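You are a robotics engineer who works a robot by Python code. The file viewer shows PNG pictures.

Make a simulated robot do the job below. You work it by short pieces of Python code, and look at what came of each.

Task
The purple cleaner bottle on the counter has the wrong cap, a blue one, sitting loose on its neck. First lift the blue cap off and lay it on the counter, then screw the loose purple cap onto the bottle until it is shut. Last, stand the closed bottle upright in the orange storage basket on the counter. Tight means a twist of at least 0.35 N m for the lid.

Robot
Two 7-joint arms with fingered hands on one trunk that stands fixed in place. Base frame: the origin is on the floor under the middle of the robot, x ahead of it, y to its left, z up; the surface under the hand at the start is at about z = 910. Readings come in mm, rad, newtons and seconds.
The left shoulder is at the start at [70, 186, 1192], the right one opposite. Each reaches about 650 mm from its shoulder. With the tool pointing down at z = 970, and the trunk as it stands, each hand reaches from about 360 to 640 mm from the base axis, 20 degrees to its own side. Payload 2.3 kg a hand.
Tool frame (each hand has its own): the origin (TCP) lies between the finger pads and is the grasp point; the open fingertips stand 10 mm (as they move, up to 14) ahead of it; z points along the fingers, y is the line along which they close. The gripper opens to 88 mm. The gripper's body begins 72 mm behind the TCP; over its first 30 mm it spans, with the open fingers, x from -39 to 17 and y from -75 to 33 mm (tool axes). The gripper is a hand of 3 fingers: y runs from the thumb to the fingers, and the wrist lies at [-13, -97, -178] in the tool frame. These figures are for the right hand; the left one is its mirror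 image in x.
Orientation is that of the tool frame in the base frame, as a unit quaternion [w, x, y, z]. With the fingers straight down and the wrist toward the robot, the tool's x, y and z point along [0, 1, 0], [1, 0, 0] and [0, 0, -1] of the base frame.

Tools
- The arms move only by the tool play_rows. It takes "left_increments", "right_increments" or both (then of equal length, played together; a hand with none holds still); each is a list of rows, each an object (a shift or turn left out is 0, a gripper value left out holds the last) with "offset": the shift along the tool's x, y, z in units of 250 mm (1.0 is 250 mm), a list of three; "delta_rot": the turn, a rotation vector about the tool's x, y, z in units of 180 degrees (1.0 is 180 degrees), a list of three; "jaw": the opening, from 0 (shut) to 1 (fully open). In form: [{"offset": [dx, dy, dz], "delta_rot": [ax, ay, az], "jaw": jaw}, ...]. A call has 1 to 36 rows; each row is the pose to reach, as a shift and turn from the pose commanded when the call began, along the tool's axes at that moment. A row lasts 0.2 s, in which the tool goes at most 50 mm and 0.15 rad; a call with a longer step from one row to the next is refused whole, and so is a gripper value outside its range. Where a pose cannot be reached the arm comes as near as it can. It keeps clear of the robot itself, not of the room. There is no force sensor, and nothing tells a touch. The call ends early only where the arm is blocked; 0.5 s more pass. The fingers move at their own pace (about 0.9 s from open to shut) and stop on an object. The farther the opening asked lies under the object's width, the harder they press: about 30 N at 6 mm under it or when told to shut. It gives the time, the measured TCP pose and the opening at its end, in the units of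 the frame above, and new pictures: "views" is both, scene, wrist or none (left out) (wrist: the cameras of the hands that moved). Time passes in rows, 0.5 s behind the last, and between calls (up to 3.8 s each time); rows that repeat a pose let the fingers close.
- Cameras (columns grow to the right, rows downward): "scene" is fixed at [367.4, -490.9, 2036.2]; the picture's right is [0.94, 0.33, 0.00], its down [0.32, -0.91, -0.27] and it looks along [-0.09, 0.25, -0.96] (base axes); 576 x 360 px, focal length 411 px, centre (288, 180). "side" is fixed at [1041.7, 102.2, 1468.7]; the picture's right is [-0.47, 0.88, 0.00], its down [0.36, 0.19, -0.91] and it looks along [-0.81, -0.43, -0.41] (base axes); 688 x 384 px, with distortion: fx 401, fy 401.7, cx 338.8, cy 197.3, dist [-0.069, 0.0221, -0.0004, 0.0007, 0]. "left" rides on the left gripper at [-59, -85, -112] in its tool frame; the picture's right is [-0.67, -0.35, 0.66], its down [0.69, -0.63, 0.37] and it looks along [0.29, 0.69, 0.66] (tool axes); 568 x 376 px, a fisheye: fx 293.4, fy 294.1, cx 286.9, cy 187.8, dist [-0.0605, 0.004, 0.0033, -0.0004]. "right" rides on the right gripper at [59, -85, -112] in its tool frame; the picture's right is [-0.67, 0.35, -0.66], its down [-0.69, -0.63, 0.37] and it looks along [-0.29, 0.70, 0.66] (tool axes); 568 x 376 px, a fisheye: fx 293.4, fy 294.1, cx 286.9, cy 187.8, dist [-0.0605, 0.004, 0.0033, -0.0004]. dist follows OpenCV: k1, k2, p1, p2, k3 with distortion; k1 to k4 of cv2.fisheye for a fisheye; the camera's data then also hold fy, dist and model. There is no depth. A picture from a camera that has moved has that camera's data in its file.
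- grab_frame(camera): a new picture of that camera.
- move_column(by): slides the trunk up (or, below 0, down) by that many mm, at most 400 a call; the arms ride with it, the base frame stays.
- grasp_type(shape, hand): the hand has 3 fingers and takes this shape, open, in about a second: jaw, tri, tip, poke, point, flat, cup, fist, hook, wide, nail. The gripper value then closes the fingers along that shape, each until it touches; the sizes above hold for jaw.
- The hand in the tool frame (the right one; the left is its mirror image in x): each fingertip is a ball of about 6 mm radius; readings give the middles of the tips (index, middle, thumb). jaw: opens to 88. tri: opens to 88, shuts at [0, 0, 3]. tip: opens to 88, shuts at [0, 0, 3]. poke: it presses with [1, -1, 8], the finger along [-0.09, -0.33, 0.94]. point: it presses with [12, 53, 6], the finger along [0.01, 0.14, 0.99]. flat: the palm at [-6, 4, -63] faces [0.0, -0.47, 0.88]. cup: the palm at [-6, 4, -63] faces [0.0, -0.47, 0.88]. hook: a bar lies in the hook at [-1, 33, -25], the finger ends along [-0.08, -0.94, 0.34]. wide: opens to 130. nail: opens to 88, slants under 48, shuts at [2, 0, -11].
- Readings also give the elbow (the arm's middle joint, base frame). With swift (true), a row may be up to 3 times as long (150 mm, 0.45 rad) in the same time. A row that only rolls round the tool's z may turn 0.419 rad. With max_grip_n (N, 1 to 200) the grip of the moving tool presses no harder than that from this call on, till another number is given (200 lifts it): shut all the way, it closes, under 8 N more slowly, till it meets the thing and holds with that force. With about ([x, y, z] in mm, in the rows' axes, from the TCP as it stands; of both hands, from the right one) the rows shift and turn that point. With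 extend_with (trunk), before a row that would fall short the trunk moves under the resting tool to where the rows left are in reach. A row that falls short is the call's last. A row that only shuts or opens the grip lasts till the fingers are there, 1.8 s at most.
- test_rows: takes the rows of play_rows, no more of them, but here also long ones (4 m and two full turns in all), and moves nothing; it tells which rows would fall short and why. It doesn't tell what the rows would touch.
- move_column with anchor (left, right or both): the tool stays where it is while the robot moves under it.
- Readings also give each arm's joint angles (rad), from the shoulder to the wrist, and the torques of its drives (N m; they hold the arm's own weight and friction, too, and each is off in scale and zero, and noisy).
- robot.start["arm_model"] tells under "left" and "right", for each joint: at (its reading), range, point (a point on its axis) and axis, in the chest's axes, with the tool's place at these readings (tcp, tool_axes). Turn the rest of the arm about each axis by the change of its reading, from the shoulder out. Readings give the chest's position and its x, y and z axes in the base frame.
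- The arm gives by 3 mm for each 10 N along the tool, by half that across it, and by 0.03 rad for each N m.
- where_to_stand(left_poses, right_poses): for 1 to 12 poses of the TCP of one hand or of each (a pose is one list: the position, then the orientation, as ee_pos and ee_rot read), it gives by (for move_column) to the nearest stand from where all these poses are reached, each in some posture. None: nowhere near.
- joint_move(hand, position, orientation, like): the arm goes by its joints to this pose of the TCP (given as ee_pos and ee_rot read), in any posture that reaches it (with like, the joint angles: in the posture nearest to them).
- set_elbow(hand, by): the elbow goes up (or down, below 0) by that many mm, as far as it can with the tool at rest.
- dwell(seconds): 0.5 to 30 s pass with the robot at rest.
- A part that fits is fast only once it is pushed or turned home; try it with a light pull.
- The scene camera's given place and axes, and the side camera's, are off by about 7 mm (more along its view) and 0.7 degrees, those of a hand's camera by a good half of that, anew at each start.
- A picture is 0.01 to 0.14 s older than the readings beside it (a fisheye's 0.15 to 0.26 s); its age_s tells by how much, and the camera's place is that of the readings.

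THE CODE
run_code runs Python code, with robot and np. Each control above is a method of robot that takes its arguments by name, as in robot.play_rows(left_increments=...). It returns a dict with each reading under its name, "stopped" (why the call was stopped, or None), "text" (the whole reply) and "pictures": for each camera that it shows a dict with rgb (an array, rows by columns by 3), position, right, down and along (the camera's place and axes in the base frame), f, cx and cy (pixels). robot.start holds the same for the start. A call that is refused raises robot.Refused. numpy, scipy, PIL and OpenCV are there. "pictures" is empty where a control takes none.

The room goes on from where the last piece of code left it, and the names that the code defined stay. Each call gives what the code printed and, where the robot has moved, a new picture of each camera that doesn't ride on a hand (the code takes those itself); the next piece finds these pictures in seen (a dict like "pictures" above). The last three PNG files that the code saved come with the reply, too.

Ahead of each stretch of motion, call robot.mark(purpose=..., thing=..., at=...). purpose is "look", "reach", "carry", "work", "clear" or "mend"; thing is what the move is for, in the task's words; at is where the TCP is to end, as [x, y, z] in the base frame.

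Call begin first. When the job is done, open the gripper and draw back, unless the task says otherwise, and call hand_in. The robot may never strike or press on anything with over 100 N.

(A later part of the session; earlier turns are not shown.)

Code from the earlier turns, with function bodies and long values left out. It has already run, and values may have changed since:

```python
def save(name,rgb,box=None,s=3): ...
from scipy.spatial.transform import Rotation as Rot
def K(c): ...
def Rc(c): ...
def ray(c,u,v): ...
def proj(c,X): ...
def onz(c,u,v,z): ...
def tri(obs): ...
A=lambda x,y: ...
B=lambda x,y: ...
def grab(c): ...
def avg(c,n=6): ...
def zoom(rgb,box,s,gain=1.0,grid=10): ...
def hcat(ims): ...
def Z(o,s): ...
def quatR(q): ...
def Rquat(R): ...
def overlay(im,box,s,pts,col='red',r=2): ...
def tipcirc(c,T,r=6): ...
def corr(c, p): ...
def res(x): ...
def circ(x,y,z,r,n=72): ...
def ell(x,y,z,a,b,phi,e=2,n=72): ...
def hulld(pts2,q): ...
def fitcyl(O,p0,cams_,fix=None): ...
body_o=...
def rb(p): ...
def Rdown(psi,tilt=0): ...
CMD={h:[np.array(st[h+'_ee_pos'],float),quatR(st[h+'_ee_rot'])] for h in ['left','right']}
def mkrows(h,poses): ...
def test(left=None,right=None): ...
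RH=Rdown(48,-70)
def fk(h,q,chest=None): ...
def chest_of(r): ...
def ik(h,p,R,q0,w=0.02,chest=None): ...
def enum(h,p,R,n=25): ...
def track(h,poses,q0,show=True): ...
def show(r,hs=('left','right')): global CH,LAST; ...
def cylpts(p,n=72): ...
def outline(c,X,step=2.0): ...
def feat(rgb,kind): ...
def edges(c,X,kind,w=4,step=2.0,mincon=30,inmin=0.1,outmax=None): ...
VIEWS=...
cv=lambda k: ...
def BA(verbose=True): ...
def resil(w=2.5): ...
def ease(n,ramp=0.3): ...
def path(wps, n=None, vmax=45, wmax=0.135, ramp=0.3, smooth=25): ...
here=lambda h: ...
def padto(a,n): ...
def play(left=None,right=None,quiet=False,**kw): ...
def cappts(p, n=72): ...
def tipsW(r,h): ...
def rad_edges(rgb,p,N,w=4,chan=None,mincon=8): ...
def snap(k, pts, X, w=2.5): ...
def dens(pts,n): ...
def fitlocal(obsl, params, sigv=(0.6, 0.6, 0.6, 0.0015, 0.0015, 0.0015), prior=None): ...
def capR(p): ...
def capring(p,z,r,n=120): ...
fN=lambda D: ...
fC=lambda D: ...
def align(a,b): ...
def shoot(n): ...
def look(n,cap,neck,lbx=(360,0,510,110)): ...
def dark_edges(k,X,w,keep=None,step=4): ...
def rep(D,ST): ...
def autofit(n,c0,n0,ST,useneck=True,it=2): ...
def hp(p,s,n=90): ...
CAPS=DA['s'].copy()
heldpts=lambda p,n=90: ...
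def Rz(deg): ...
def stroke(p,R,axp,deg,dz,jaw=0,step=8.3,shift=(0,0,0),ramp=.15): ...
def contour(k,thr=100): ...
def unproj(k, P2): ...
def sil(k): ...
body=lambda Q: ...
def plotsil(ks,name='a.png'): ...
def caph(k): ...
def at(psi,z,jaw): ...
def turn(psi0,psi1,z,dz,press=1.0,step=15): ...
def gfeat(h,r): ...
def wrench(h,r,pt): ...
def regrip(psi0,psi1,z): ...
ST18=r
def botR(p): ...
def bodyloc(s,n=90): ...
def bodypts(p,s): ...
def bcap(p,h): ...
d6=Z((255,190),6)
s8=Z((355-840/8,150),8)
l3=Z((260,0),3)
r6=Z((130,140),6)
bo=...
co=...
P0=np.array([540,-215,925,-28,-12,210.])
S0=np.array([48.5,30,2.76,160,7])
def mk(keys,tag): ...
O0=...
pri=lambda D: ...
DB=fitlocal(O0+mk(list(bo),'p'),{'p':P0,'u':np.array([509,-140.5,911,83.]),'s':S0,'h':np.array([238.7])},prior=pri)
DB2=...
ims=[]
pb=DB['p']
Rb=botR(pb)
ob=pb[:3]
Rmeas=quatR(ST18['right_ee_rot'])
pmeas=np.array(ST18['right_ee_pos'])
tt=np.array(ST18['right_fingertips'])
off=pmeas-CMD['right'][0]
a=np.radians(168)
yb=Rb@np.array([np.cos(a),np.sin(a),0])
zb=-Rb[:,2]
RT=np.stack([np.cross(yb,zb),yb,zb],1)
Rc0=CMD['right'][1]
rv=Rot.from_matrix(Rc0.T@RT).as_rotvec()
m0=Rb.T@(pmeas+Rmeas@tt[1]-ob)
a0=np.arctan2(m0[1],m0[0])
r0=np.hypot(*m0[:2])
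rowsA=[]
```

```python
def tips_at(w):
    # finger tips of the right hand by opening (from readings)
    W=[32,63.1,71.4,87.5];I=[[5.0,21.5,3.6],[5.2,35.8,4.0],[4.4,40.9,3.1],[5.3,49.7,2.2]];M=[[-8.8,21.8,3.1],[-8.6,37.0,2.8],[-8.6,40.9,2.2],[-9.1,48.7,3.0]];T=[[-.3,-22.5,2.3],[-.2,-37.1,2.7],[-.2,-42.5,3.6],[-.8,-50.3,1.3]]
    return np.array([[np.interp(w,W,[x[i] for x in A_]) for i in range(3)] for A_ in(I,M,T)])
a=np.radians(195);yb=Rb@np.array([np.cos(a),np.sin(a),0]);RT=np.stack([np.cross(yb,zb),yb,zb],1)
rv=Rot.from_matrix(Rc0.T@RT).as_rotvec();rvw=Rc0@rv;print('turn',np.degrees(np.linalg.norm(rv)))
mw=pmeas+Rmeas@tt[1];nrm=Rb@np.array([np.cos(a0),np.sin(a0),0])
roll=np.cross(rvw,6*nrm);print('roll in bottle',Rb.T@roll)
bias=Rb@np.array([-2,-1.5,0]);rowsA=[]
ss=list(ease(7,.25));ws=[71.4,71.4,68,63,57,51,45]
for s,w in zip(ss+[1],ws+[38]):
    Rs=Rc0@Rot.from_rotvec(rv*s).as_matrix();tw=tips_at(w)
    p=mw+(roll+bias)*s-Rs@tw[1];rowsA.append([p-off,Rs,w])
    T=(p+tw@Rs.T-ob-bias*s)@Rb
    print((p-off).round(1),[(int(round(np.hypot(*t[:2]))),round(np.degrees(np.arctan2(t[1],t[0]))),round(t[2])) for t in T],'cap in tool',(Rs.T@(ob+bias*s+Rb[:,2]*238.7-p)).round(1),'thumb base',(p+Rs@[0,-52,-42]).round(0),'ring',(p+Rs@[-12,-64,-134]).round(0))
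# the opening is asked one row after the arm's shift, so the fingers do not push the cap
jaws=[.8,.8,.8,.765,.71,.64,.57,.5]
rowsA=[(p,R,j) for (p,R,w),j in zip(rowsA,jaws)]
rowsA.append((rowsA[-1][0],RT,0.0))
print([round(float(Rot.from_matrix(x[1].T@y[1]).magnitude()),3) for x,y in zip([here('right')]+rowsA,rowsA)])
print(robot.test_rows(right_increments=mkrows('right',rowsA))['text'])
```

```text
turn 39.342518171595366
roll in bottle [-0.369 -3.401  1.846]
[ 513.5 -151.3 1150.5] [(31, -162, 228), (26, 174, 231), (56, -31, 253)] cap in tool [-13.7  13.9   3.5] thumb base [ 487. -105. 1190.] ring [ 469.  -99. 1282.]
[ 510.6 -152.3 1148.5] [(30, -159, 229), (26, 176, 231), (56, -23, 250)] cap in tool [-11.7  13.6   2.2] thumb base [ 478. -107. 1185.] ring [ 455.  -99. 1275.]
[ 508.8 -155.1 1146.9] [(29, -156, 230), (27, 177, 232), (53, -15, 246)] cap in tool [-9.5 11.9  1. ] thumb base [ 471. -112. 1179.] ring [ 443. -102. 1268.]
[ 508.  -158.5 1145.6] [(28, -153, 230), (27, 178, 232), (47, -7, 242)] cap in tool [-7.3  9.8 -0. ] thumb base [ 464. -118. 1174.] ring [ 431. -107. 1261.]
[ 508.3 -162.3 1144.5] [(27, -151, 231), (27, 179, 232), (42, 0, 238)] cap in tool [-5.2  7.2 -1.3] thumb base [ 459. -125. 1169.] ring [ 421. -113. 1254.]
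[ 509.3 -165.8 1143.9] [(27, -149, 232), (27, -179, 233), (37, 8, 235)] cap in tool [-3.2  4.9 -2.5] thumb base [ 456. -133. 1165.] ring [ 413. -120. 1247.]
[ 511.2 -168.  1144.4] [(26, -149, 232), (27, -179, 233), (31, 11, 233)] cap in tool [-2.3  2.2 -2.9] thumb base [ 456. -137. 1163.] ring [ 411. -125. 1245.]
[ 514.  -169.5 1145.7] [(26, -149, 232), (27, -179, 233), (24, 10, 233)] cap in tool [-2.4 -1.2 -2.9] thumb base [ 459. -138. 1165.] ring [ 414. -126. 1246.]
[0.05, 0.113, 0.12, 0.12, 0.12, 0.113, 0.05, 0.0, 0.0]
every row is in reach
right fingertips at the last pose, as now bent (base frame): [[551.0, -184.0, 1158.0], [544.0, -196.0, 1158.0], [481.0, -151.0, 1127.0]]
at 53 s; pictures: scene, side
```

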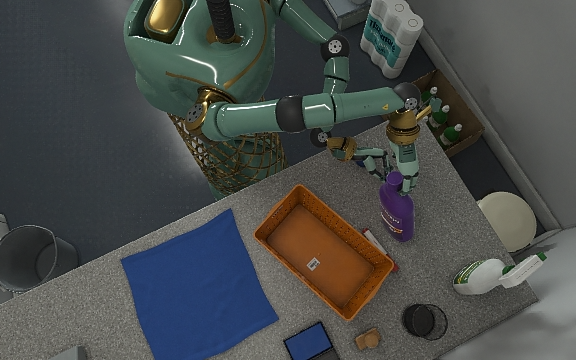

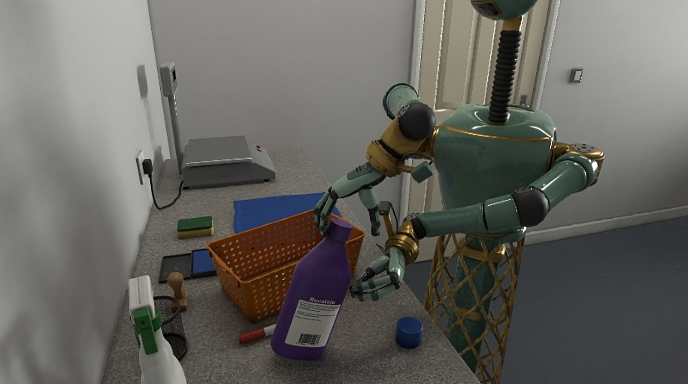

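```python
rowsA[3]=(rowsA[3][0],rowsA[3][1],.76)
robot.mark(purpose='mend',thing='purple cleaner bottle',at=rowsA[-1][0].tolist())
r=play(None,rowsA,max_grip_n=14);ST20=r;shoot(20);VIEWS['s20']=('scene',avg('scene',4))
print('right exerts',wrench('right',r,r['right_ee_pos'])[0].round(2))
def ov(n,p):
    ims=[]
    for k,bx,s in [('d%d'%n,(255,170,415,375),4),('s%d'%n,(345,130,435,255),6)]:
        im=zoom(VIEWS[k][1]['rgb'],bx,s,1.8,0);overlay(im,bx,s,proj(cv(k),np.r_[bodypts(p,DB['s']),bcap(p,DB['h'][0])])[::3],'lime',0);ims.append(im)
    hcat(ims).save('a.png')
    k,bx,s='l%d'%n,(200,0,568,376),3
    overlay(zoom(VIEWS[k][1]['rgb'],bx,s,1.7,0),bx,s,proj(cv(k),np.r_[bodypts(p,DB['s']),bcap(p,DB['h'][0])])[::2],'lime',0).save('b.png')
    k,bx,s='r%d'%n,(130,140,360,340),5
    overlay(zoom(VIEWS[k][1]['rgb'],bx,s,2),bx,s,proj(cv(k),np.r_[bodypts(p,DB['s']),bcap(p,DB['h'][0])])[::2],'lime',0).save('c.png')
ov(20,pb)
```

```text
["right joints allow a turn about the tool's z of: [1.222, -0.873]"]
t 56.7 stopped None chest [7.4, -2.0, 1192.3]
right [ 513.9 -170.8 1143.9] dp [-0.1 -1.3 -1.8] drot [ 0.002  0.003 -0.001] w 33.0 q [2.566, 0.168, 0.543, 1.747, -1.738, -0.993, 1.92] tq [4.88, -0.34, 2.33, -3.35, -0.31, -0.11, 0.01] elb [208.6, -212.3, 1372.4] tips [[4.5, 24.9, 3.7], [-8.9, 21.3, 2.1], [0.4, -22.2, 1.4]]
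right exerts [-1.19  1.86  0.57 -0.12  0.1  -0.15]
at 57 s; pictures: scene, side, a.png, b.png, c.png
```

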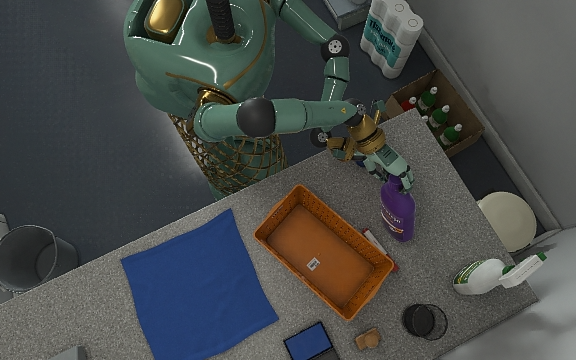

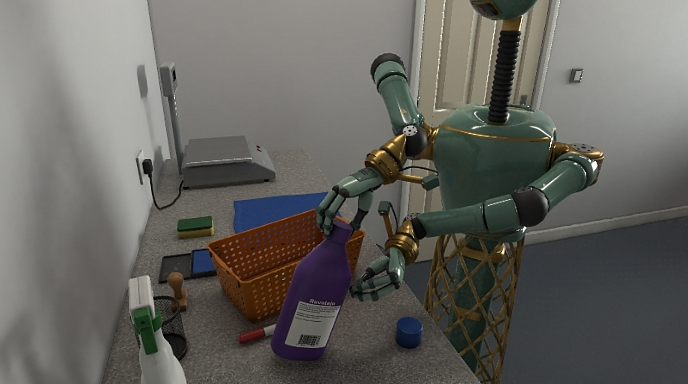

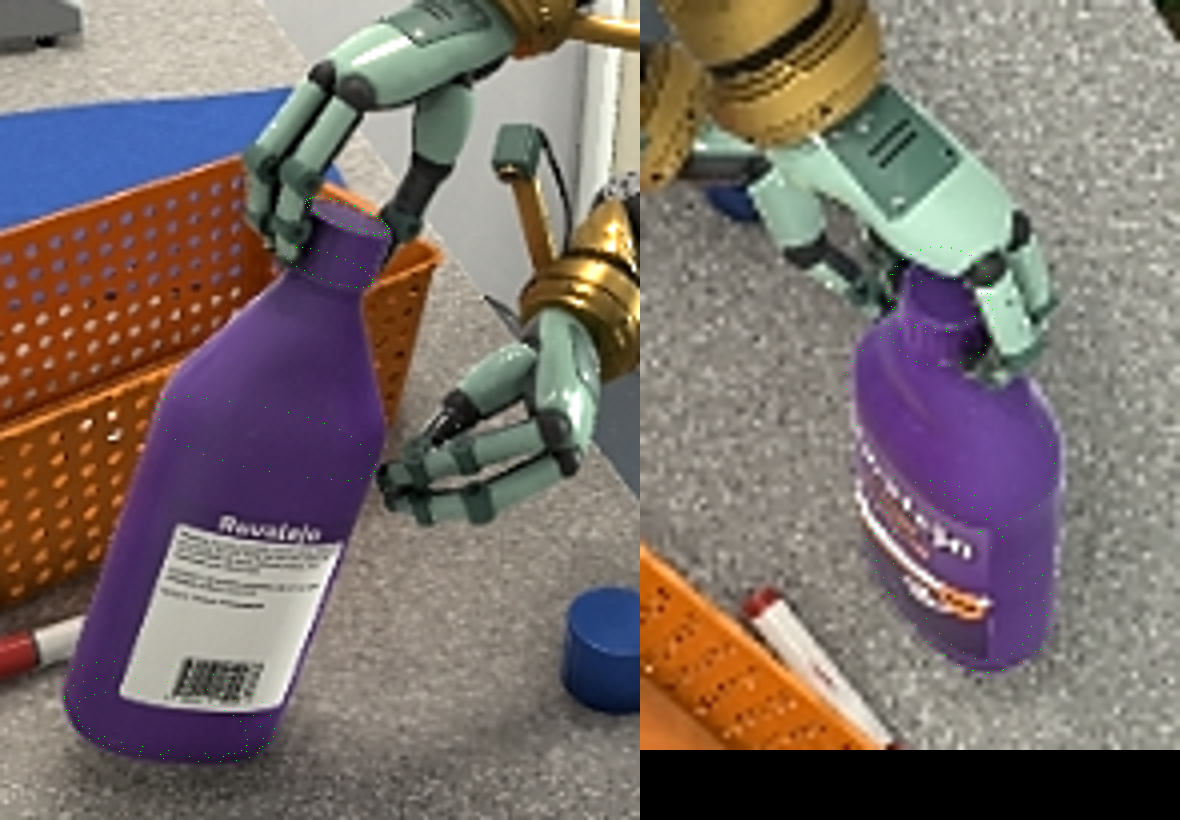

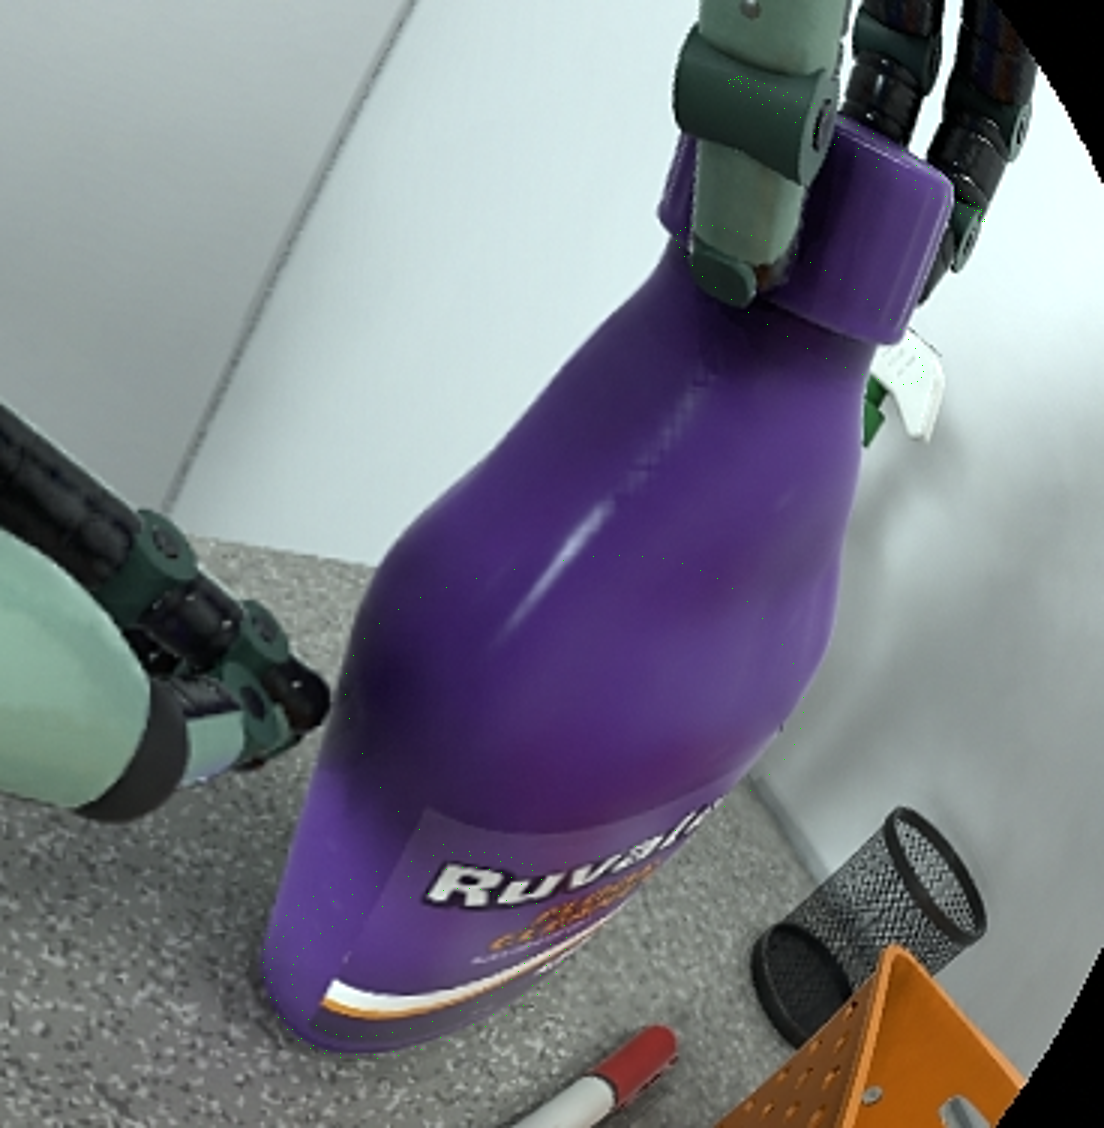

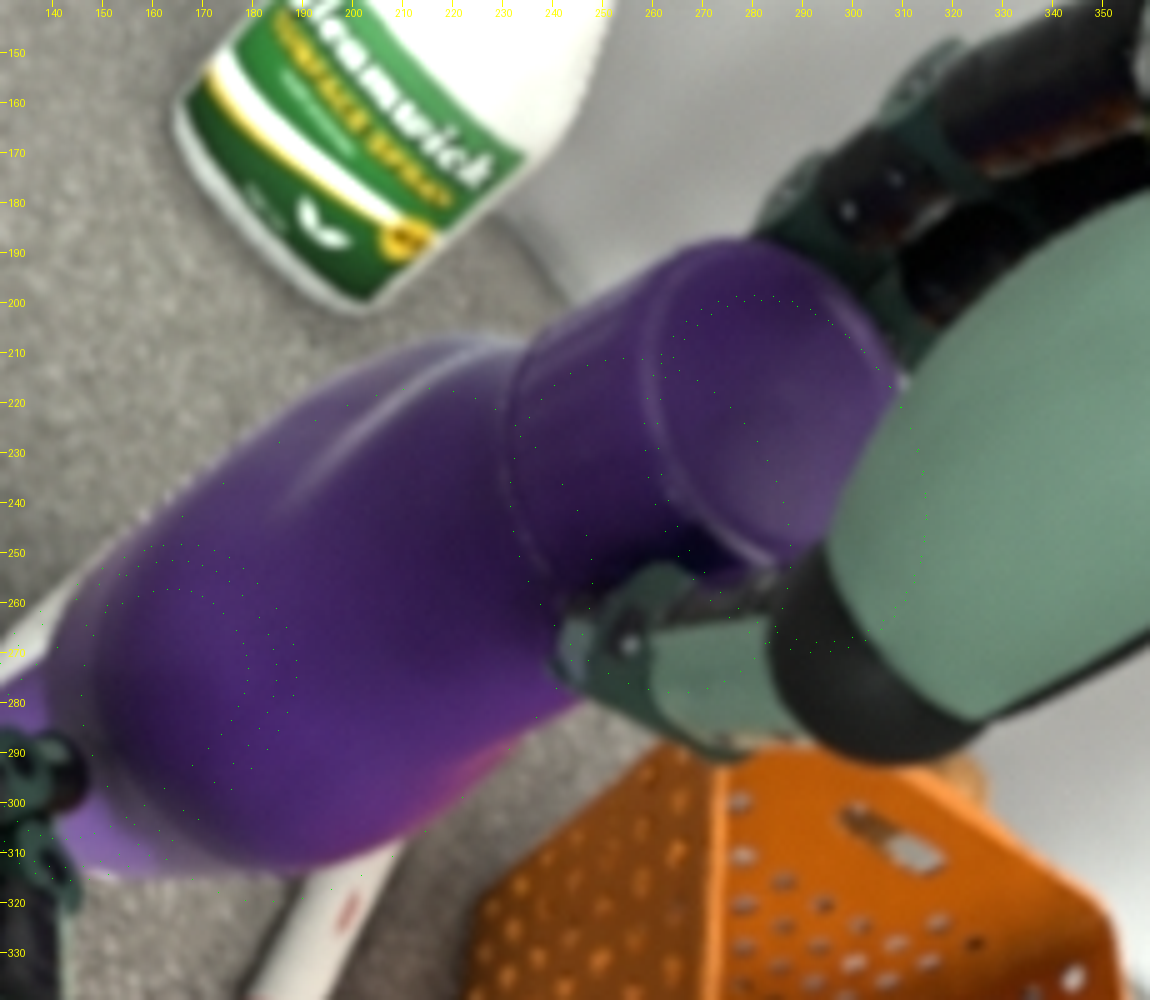

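```python
p,R,_=here('right');ct=np.array([2,0,-3.]);capc=p+R@ct
rvu=Rot.from_matrix(align(-R[:,2],[0,0,1])).as_rotvec()
BL=bodypts(pb,DB['s'])-(ob+Rb[:,2]*238.7);h0=-BL[:,2].min()
TGT=np.array([510.3,-144.6]);rows=[(p,R,0.0)]*2
N=10;E=ease(N,.3)
for i,s in enumerate(E):
    M=Rz(2*s)@Rot.from_rotvec(rvu*s).as_matrix();hh=-(BL@M.T)[:,2].min()
    u=np.clip((s-.25)/.75,0,1);u=u*u*(3-2*u)
    c=np.r_[capc[:2]+(TGT-capc[:2])*u,capc[2]+hh-h0+min(4,2*(i+1))+3*s]
    rows.append((c-M@R@ct,M@R,0.0))
    # clearance of the bottle at the left fingers' height, in the left tool's axes
    Xb=(c+(np.r_[ell(0,0,123,*DB['s'][:2],0,2.6)]-[0,0,238.7])@(M@Rb).T-[510,-139,1034])@RH
    print(c.round(1),'left y',Xb[:,1].min().round(),Xb[:,1].max().round(),'z',Xb[:,2].min().round())
print('long axis',np.degrees(np.arctan2(*(M@Rb)[1::-1,0])),'psi',np.degrees(np.arctan2(*(M@R)[1::-1,1])))
pl,Rl_,_=here('left')
t=robot.test_rows(right_increments=mkrows('right',rows));print(t['text']);assert t['text'].startswith('every')
robot.mark(purpose='mend',thing='purple cleaner bottle',at=rows[-1][0].tolist())
r=play([(pl,Rl_,1.0)],rows[1:],max_grip_n=28);ST21=r;shoot(21);VIEWS['s21']=('scene',avg('scene',4))
print('right exerts',wrench('right',r,r['right_ee_pos'])[0].round(2))
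ov(21,np.r_[TGT,914,0,0,241])
```

```text
[ 514.  -167.2 1151.2] left y -41.0 21.0 z 18.0
[ 514.  -167.2 1155. ] left y -41.0 21.0 z 12.0
[ 514.  -167.2 1156.9] left y -42.0 20.0 z 6.0
[ 513.7 -165.6 1158.4] left y -42.0 20.0 z -1.0
[ 513.  -161.3 1159.4] left y -41.0 21.0 z -11.0
[ 512.1 -155.7 1159.7] left y -38.0 24.0 z -21.0
[ 511.2 -150.2 1159.5] left y -36.0 26.0 z -31.0
[ 510.6 -146.2 1158.8] left y -35.0 27.0 z -39.0
[ 510.3 -144.7 1158. ] left y -35.0 27.0 z -44.0
[ 510.3 -144.6 1157.6] left y -35.0 27.0 z -46.0
long axis 138.0640959744377 psi -26.93590402556233
every row is in reach
right fingertips at the last pose, as now bent (base frame): [[534.0, -153.0, 1152.0], [525.0, -164.0, 1152.0], [490.0, -136.0, 1153.0]]
["left joints allow a turn about the tool's z of: [3.665, -4.712]", "right joints allow a turn about the tool's z of: [0.698, -1.571]"]
t 61.0 stopped None chest [10.4, -2.4, 1193.5]
left [ 510.  -137.1 1032.6] dp [-3.2 -0.1 -2.4] drot [0.    0.004 0.001] w 129.4 q [1.473, -0.265, 1.182, 1.272, 0.243, 1.405, 0.133] tq [5.76, 0.14, 2.49, -0.32, -0.54, 0.16, -0.05] elb [282.9, 106.0, 1162.2] tips [[-5.3, 70.0, -12.1], [10.7, 71.5, -10.4], [0.1, -71.0, -13.2]]
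right [ 509.4 -145.2 1154. ] dp [ 0.   1.2 -0.6] drot [ 0.    -0.     0.002] w 25.7 q [2.449, 0.229, 0.726, 1.337, -1.236, -1.14, 1.295] tq [8.86, 0.53, 3.75, -4.95, -0.77, 0.38, 0.09] elb [228.6, -224.7, 1354.1] tips [[7.1, 24.4, 3.5], [-8.7, 21.5, 2.8], [-0.1, -21.3, 2.2]]
right exerts [-1.02  0.8   8.81 -0.02  0.05 -0.02]
at 61 s; pictures: scene, side, a.png, b.png, c.png
```

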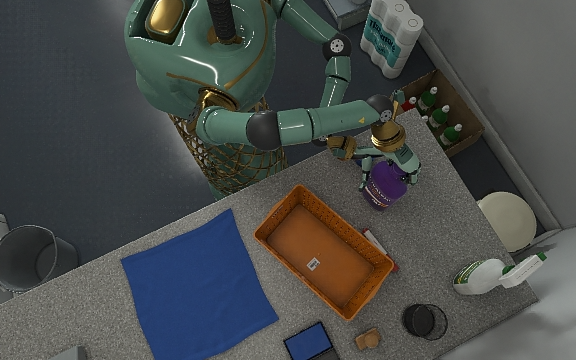

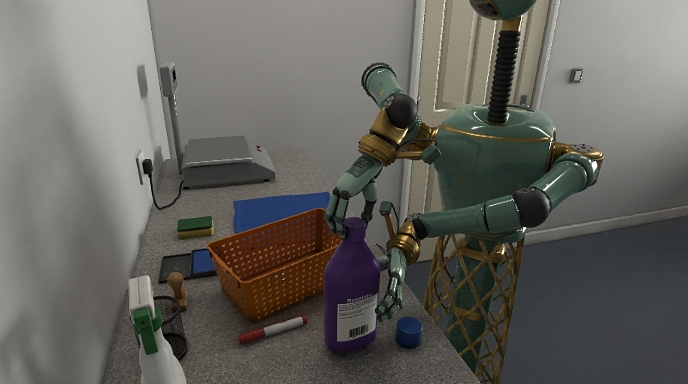

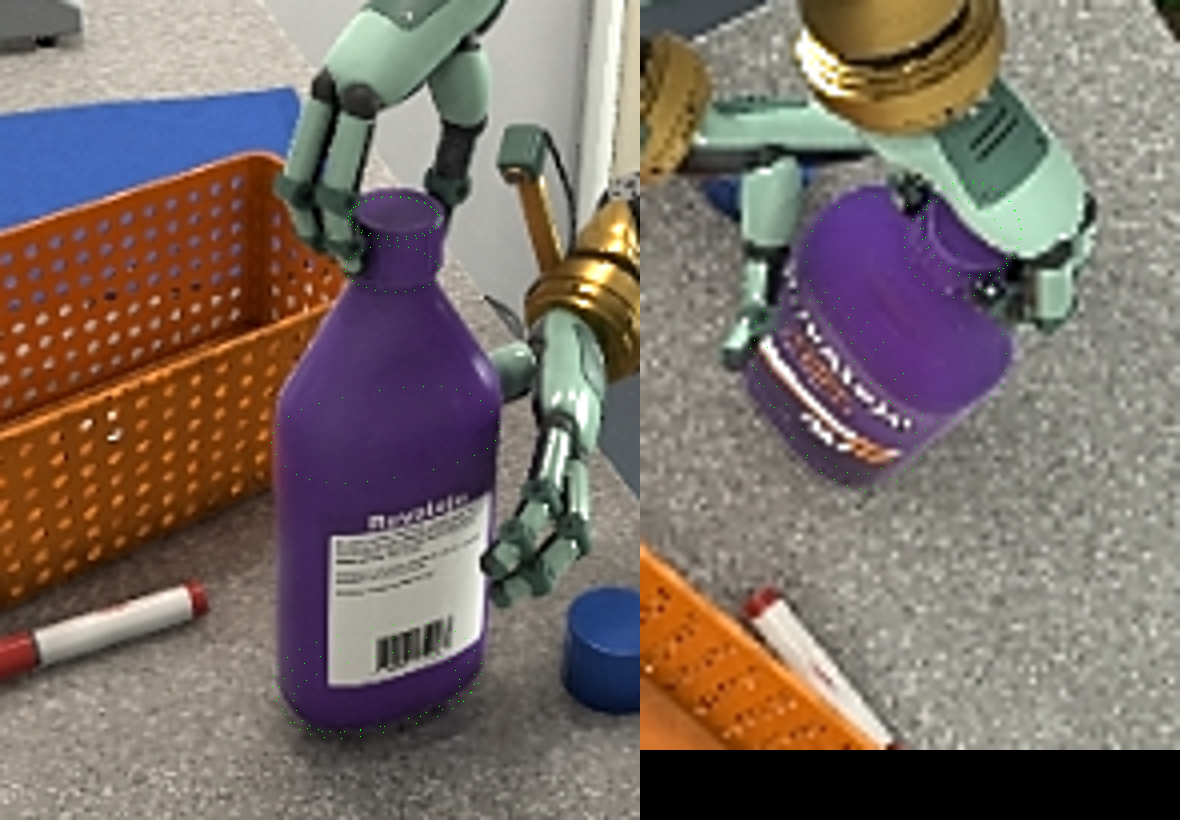

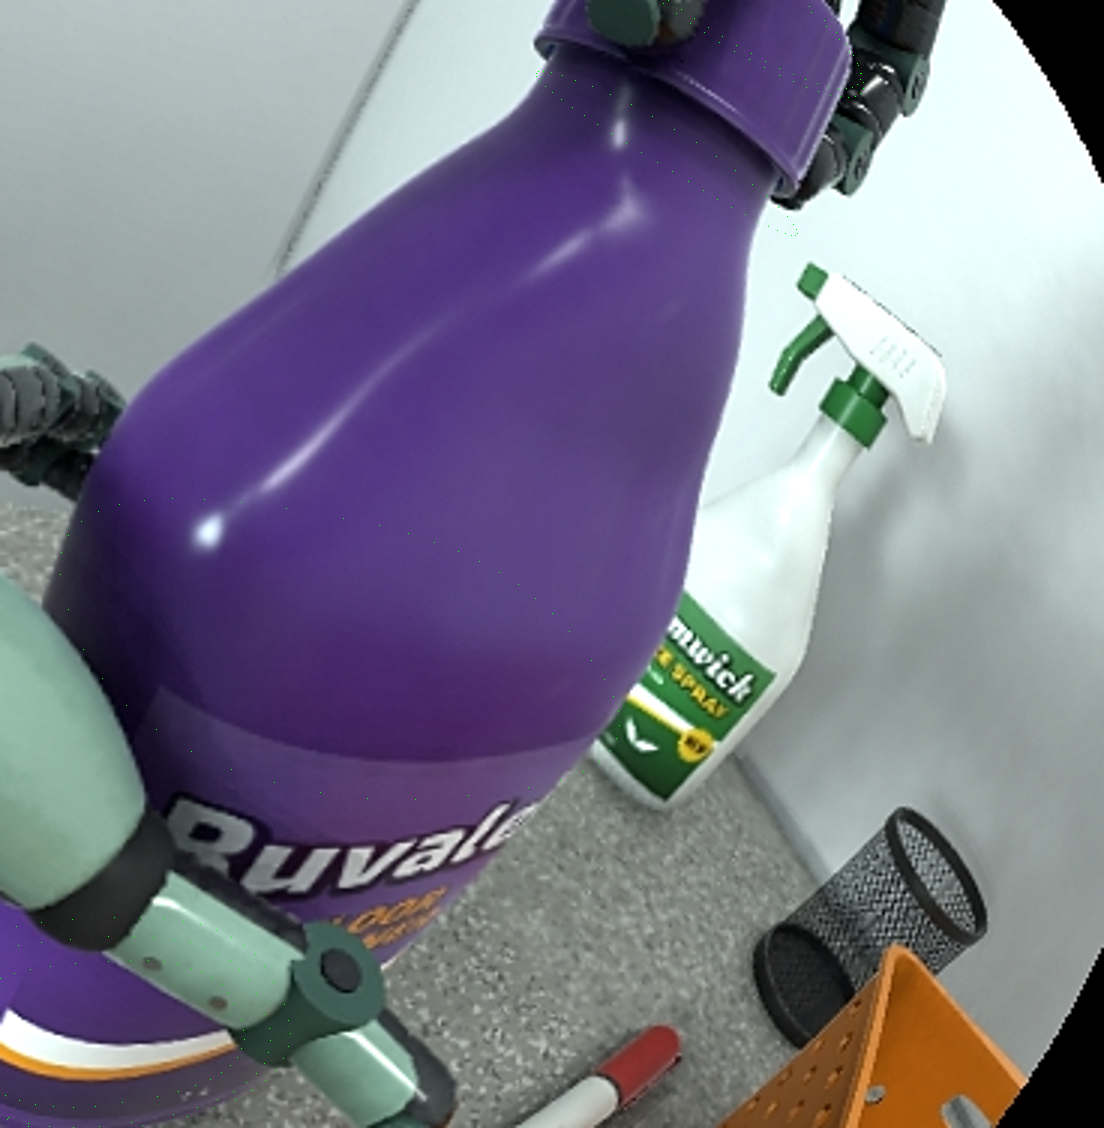

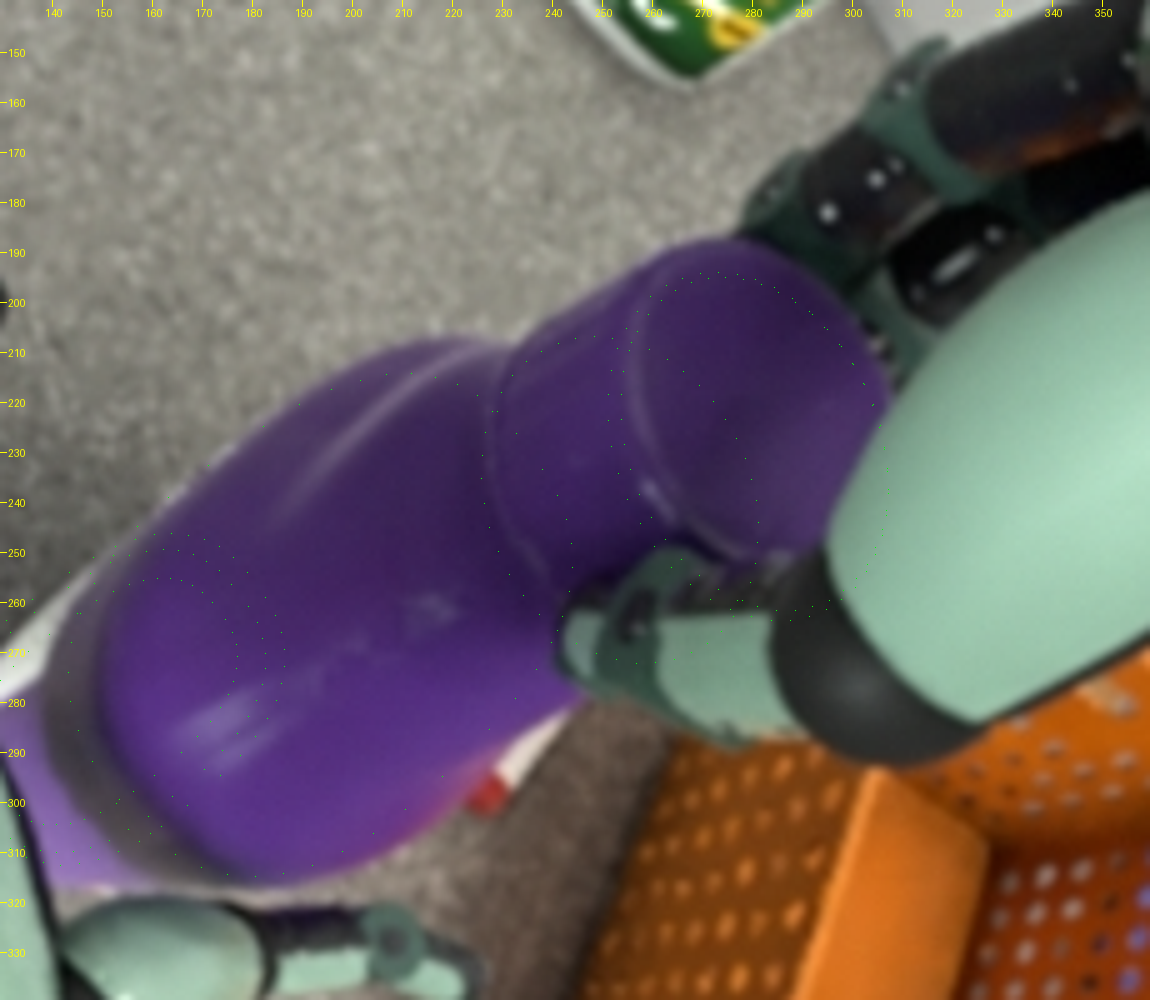

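```python
p,R,_=here('right');pl,Rl_,_=here('left')
Rr=[(p+[0,0,-z],R,0.0) for z in [3,6,8,8.5,8.5]]
Ll=[(pl,Rl_,j) for j in [.9,.8,.7,.6,0.0]]
robot.mark(purpose='mend',thing='purple cleaner bottle',at=Rr[-1][0].tolist())
r=play(Ll,Rr);ST22=r;shoot(22);VIEWS['s22']=('scene',avg('scene',4))
print('right exerts',wrench('right',r,r['right_ee_pos'])[0].round(2),'left',wrench('left',r,[510,-143,1035])[0].round(2))
ov(22,np.r_[511.5,-143,911,0,0,241])
```

```text
["left joints allow a turn about the tool's z of: [3.665, -4.712]", "right joints allow a turn about the tool's z of: [0.698, -1.571]"]
t 64.7 stopped None chest [7.6, -3.0, 1193.8]
left [ 509.5 -136.7 1033.1] dp [-3.7  0.3 -1.9] drot [ 0.003 -0.     0.001] w 59.1 q [1.471, -0.269, 1.18, 1.264, 0.244, 1.401, 0.129] tq [4.83, -0.43, 2.3, -0.34, -0.29, -0.12, -0.07] elb [284.2, 105.4, 1161.6] tips [[-3.8, 29.4, 3.4], [10.9, 29.1, 2.4], [1.4, -38.4, 2.9]]
right [ 509.9 -146.2 1147.2] dp [0.5 0.2 1.1] drot [ 0.001 -0.002 -0.002] w 25.8 q [2.438, 0.23, 0.712, 1.353, -1.246, -1.117, 1.314] tq [6.85, -0.21, 3.44, -3.94, -0.41, 0.22, -0.01] elb [229.0, -222.3, 1355.3] tips [[6.6, 24.2, 3.8], [-8.7, 21.5, 2.8], [0.7, -20.8, 3.1]]
right exerts [-1.23  1.41  4.37 -0.12  0.05  0.  ] left [-0.6   1.17 -1.24 -0.15  0.03 -0.33]
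at 65 s; pictures: scene, side, a.png, b.png, c.png
```

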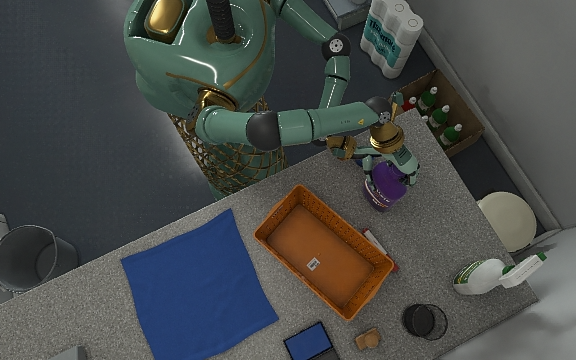

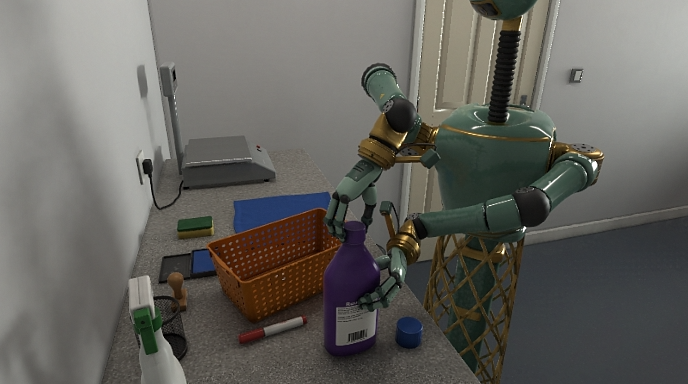

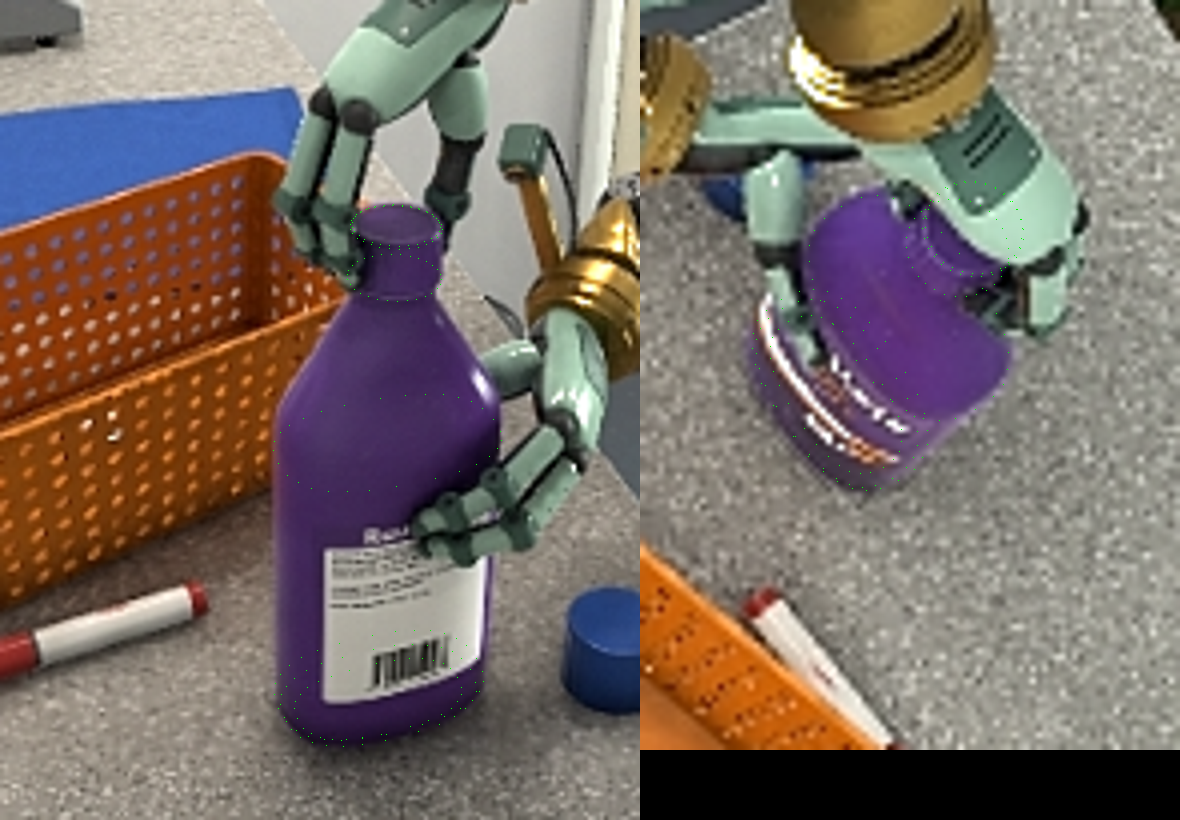

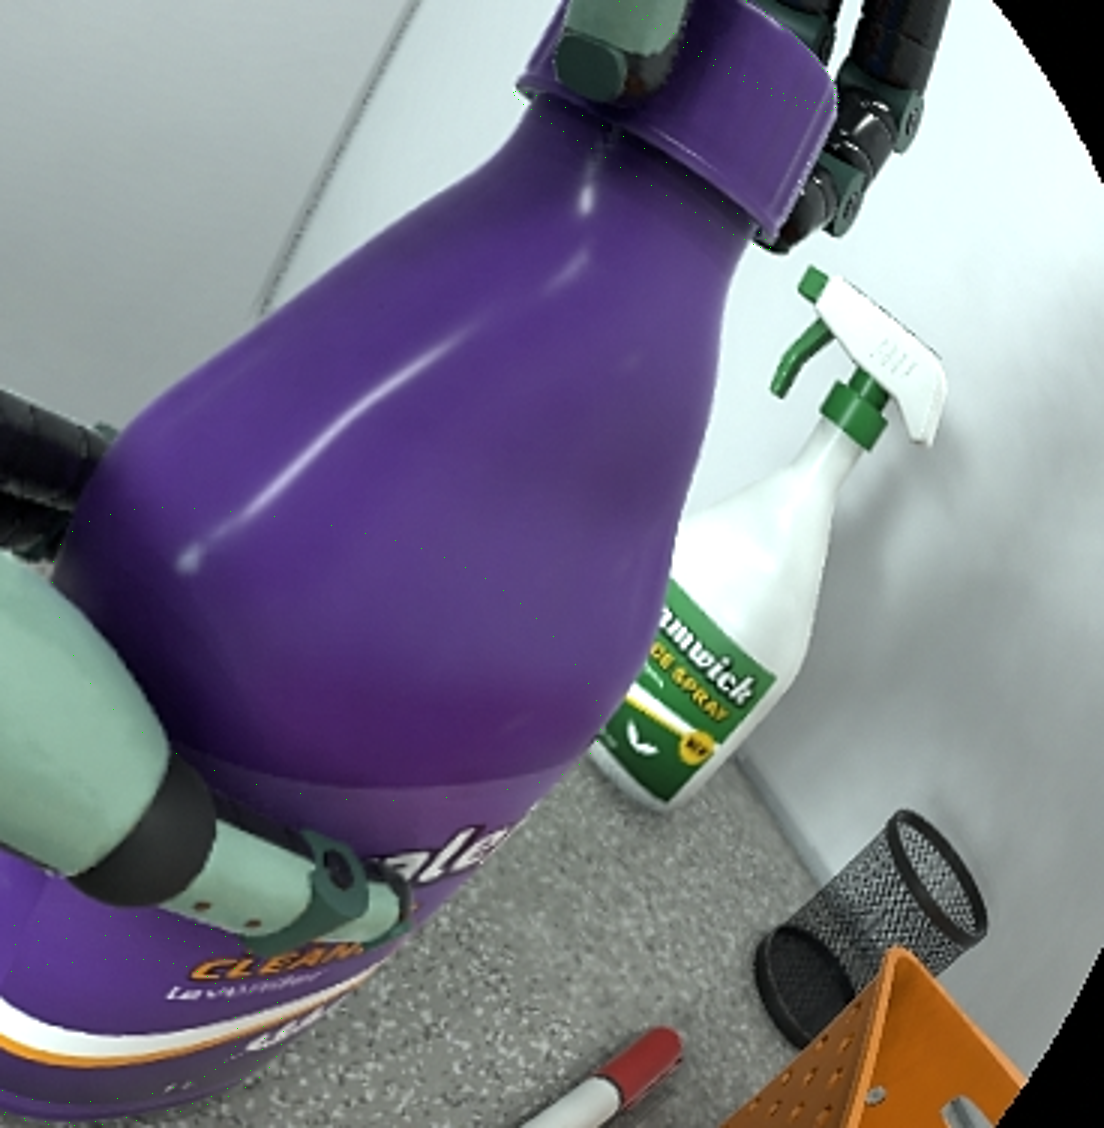

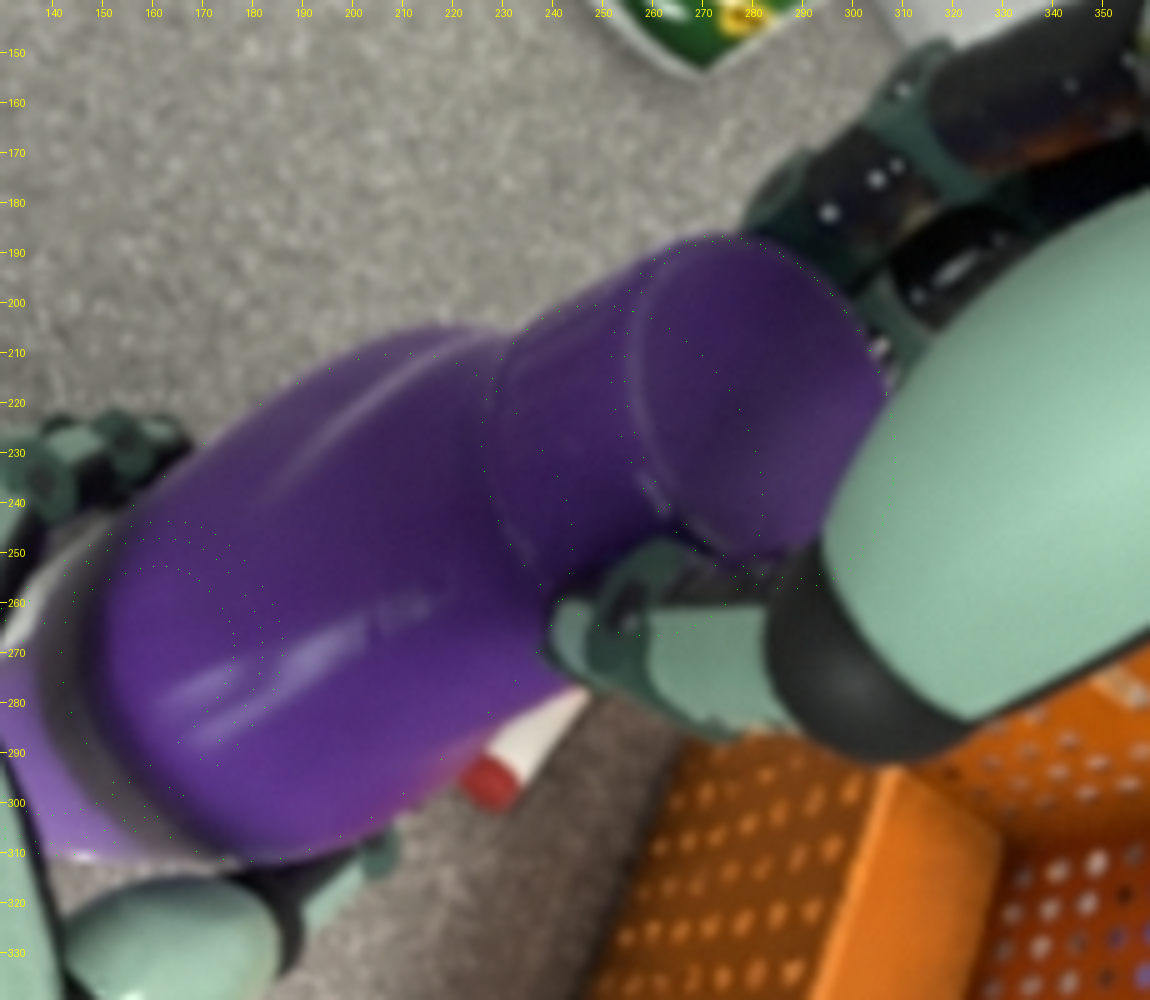

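```python
AXP=np.array([511.4,-143.2,0])
def nudge(deg,dz=0,n=3):
    p,R,_=here('right');rows=[]
    for e in list(ease(n,.3)):
        M=Rz(-deg*e);rows.append((AXP+M@(p-AXP)+[0,0,dz*e],M@R,0.0))
    robot.mark(purpose='work',thing='purple cap',at=rows[-1][0].tolist())
    r=play(None,rows);show(r,('left',))
    print('right exerts',wrench('right',r,[*AXP[:2],1150])[0].round(2),'left',wrench('left',r,[*AXP[:2],1035])[0].round(2))
    return r
ST23=nudge(10,-1.8);shoot(23)
def cmp(a,b):
    hcat([zoom(VIEWS['l%d'%k][1]['rgb'],(350,0,500,110),5,1.8) for k in(a,b)]).save('a.png')
    hcat([zoom(VIEWS['r%d'%k][1]['rgb'],(200,170,330,300),6,2.2) for k in(a,b)]).save('b.png')
    hcat([zoom(VIEWS['d%d'%k][1]['rgb'],(310,200,410,365),5,2) for k in(a,b)]).save('c.png')
cmp(22,23)
```

```text
["right joints allow a turn about the tool's z of: [0.524, -1.745]"]
t 65.7 stopped None chest [7.8, -1.7, 1192.5]
right [ 508.3 -144.7 1148.5] dp [-0.6  1.3  4.2] drot [-0.001  0.002  0.003] w 26.2 q [2.396, 0.164, 0.724, 1.265, -1.239, -1.236, 1.445] tq [5.48, 0.41, 2.19, -2.38, -0.04, -0.1, 0.03] elb [235.7, -204.6, 1348.6] tips [[7.4, 23.3, 2.2], [-8.6, 22.0, 2.5], [-2.5, -19.5, 2.2]]
t 65.7 stopped None chest [7.8, -1.7, 1192.5]
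left [ 509.9 -135.8 1033.5] dp [-3.3  1.2 -1.5] drot [ 0.002 -0.001 -0.002] w 58.7 q [1.47, -0.269, 1.178, 1.262, 0.241, 1.395, 0.129] tq [5.16, 0.51, 2.29, -0.25, -0.08, 0.16, -0.03] elb [284.2, 105.4, 1161.6] tips [[-4.2, 28.1, 3.1], [10.1, 27.8, 2.7], [0.9, -39.1, 3.3]]
right exerts [-1.77  0.5  -0.06 -0.    0.01 -0.05] left [-2.63  6.    0.76 -0.21  0.41 -0.82]
at 66 s; pictures: scene, side, a.png, b.png, c.png
```

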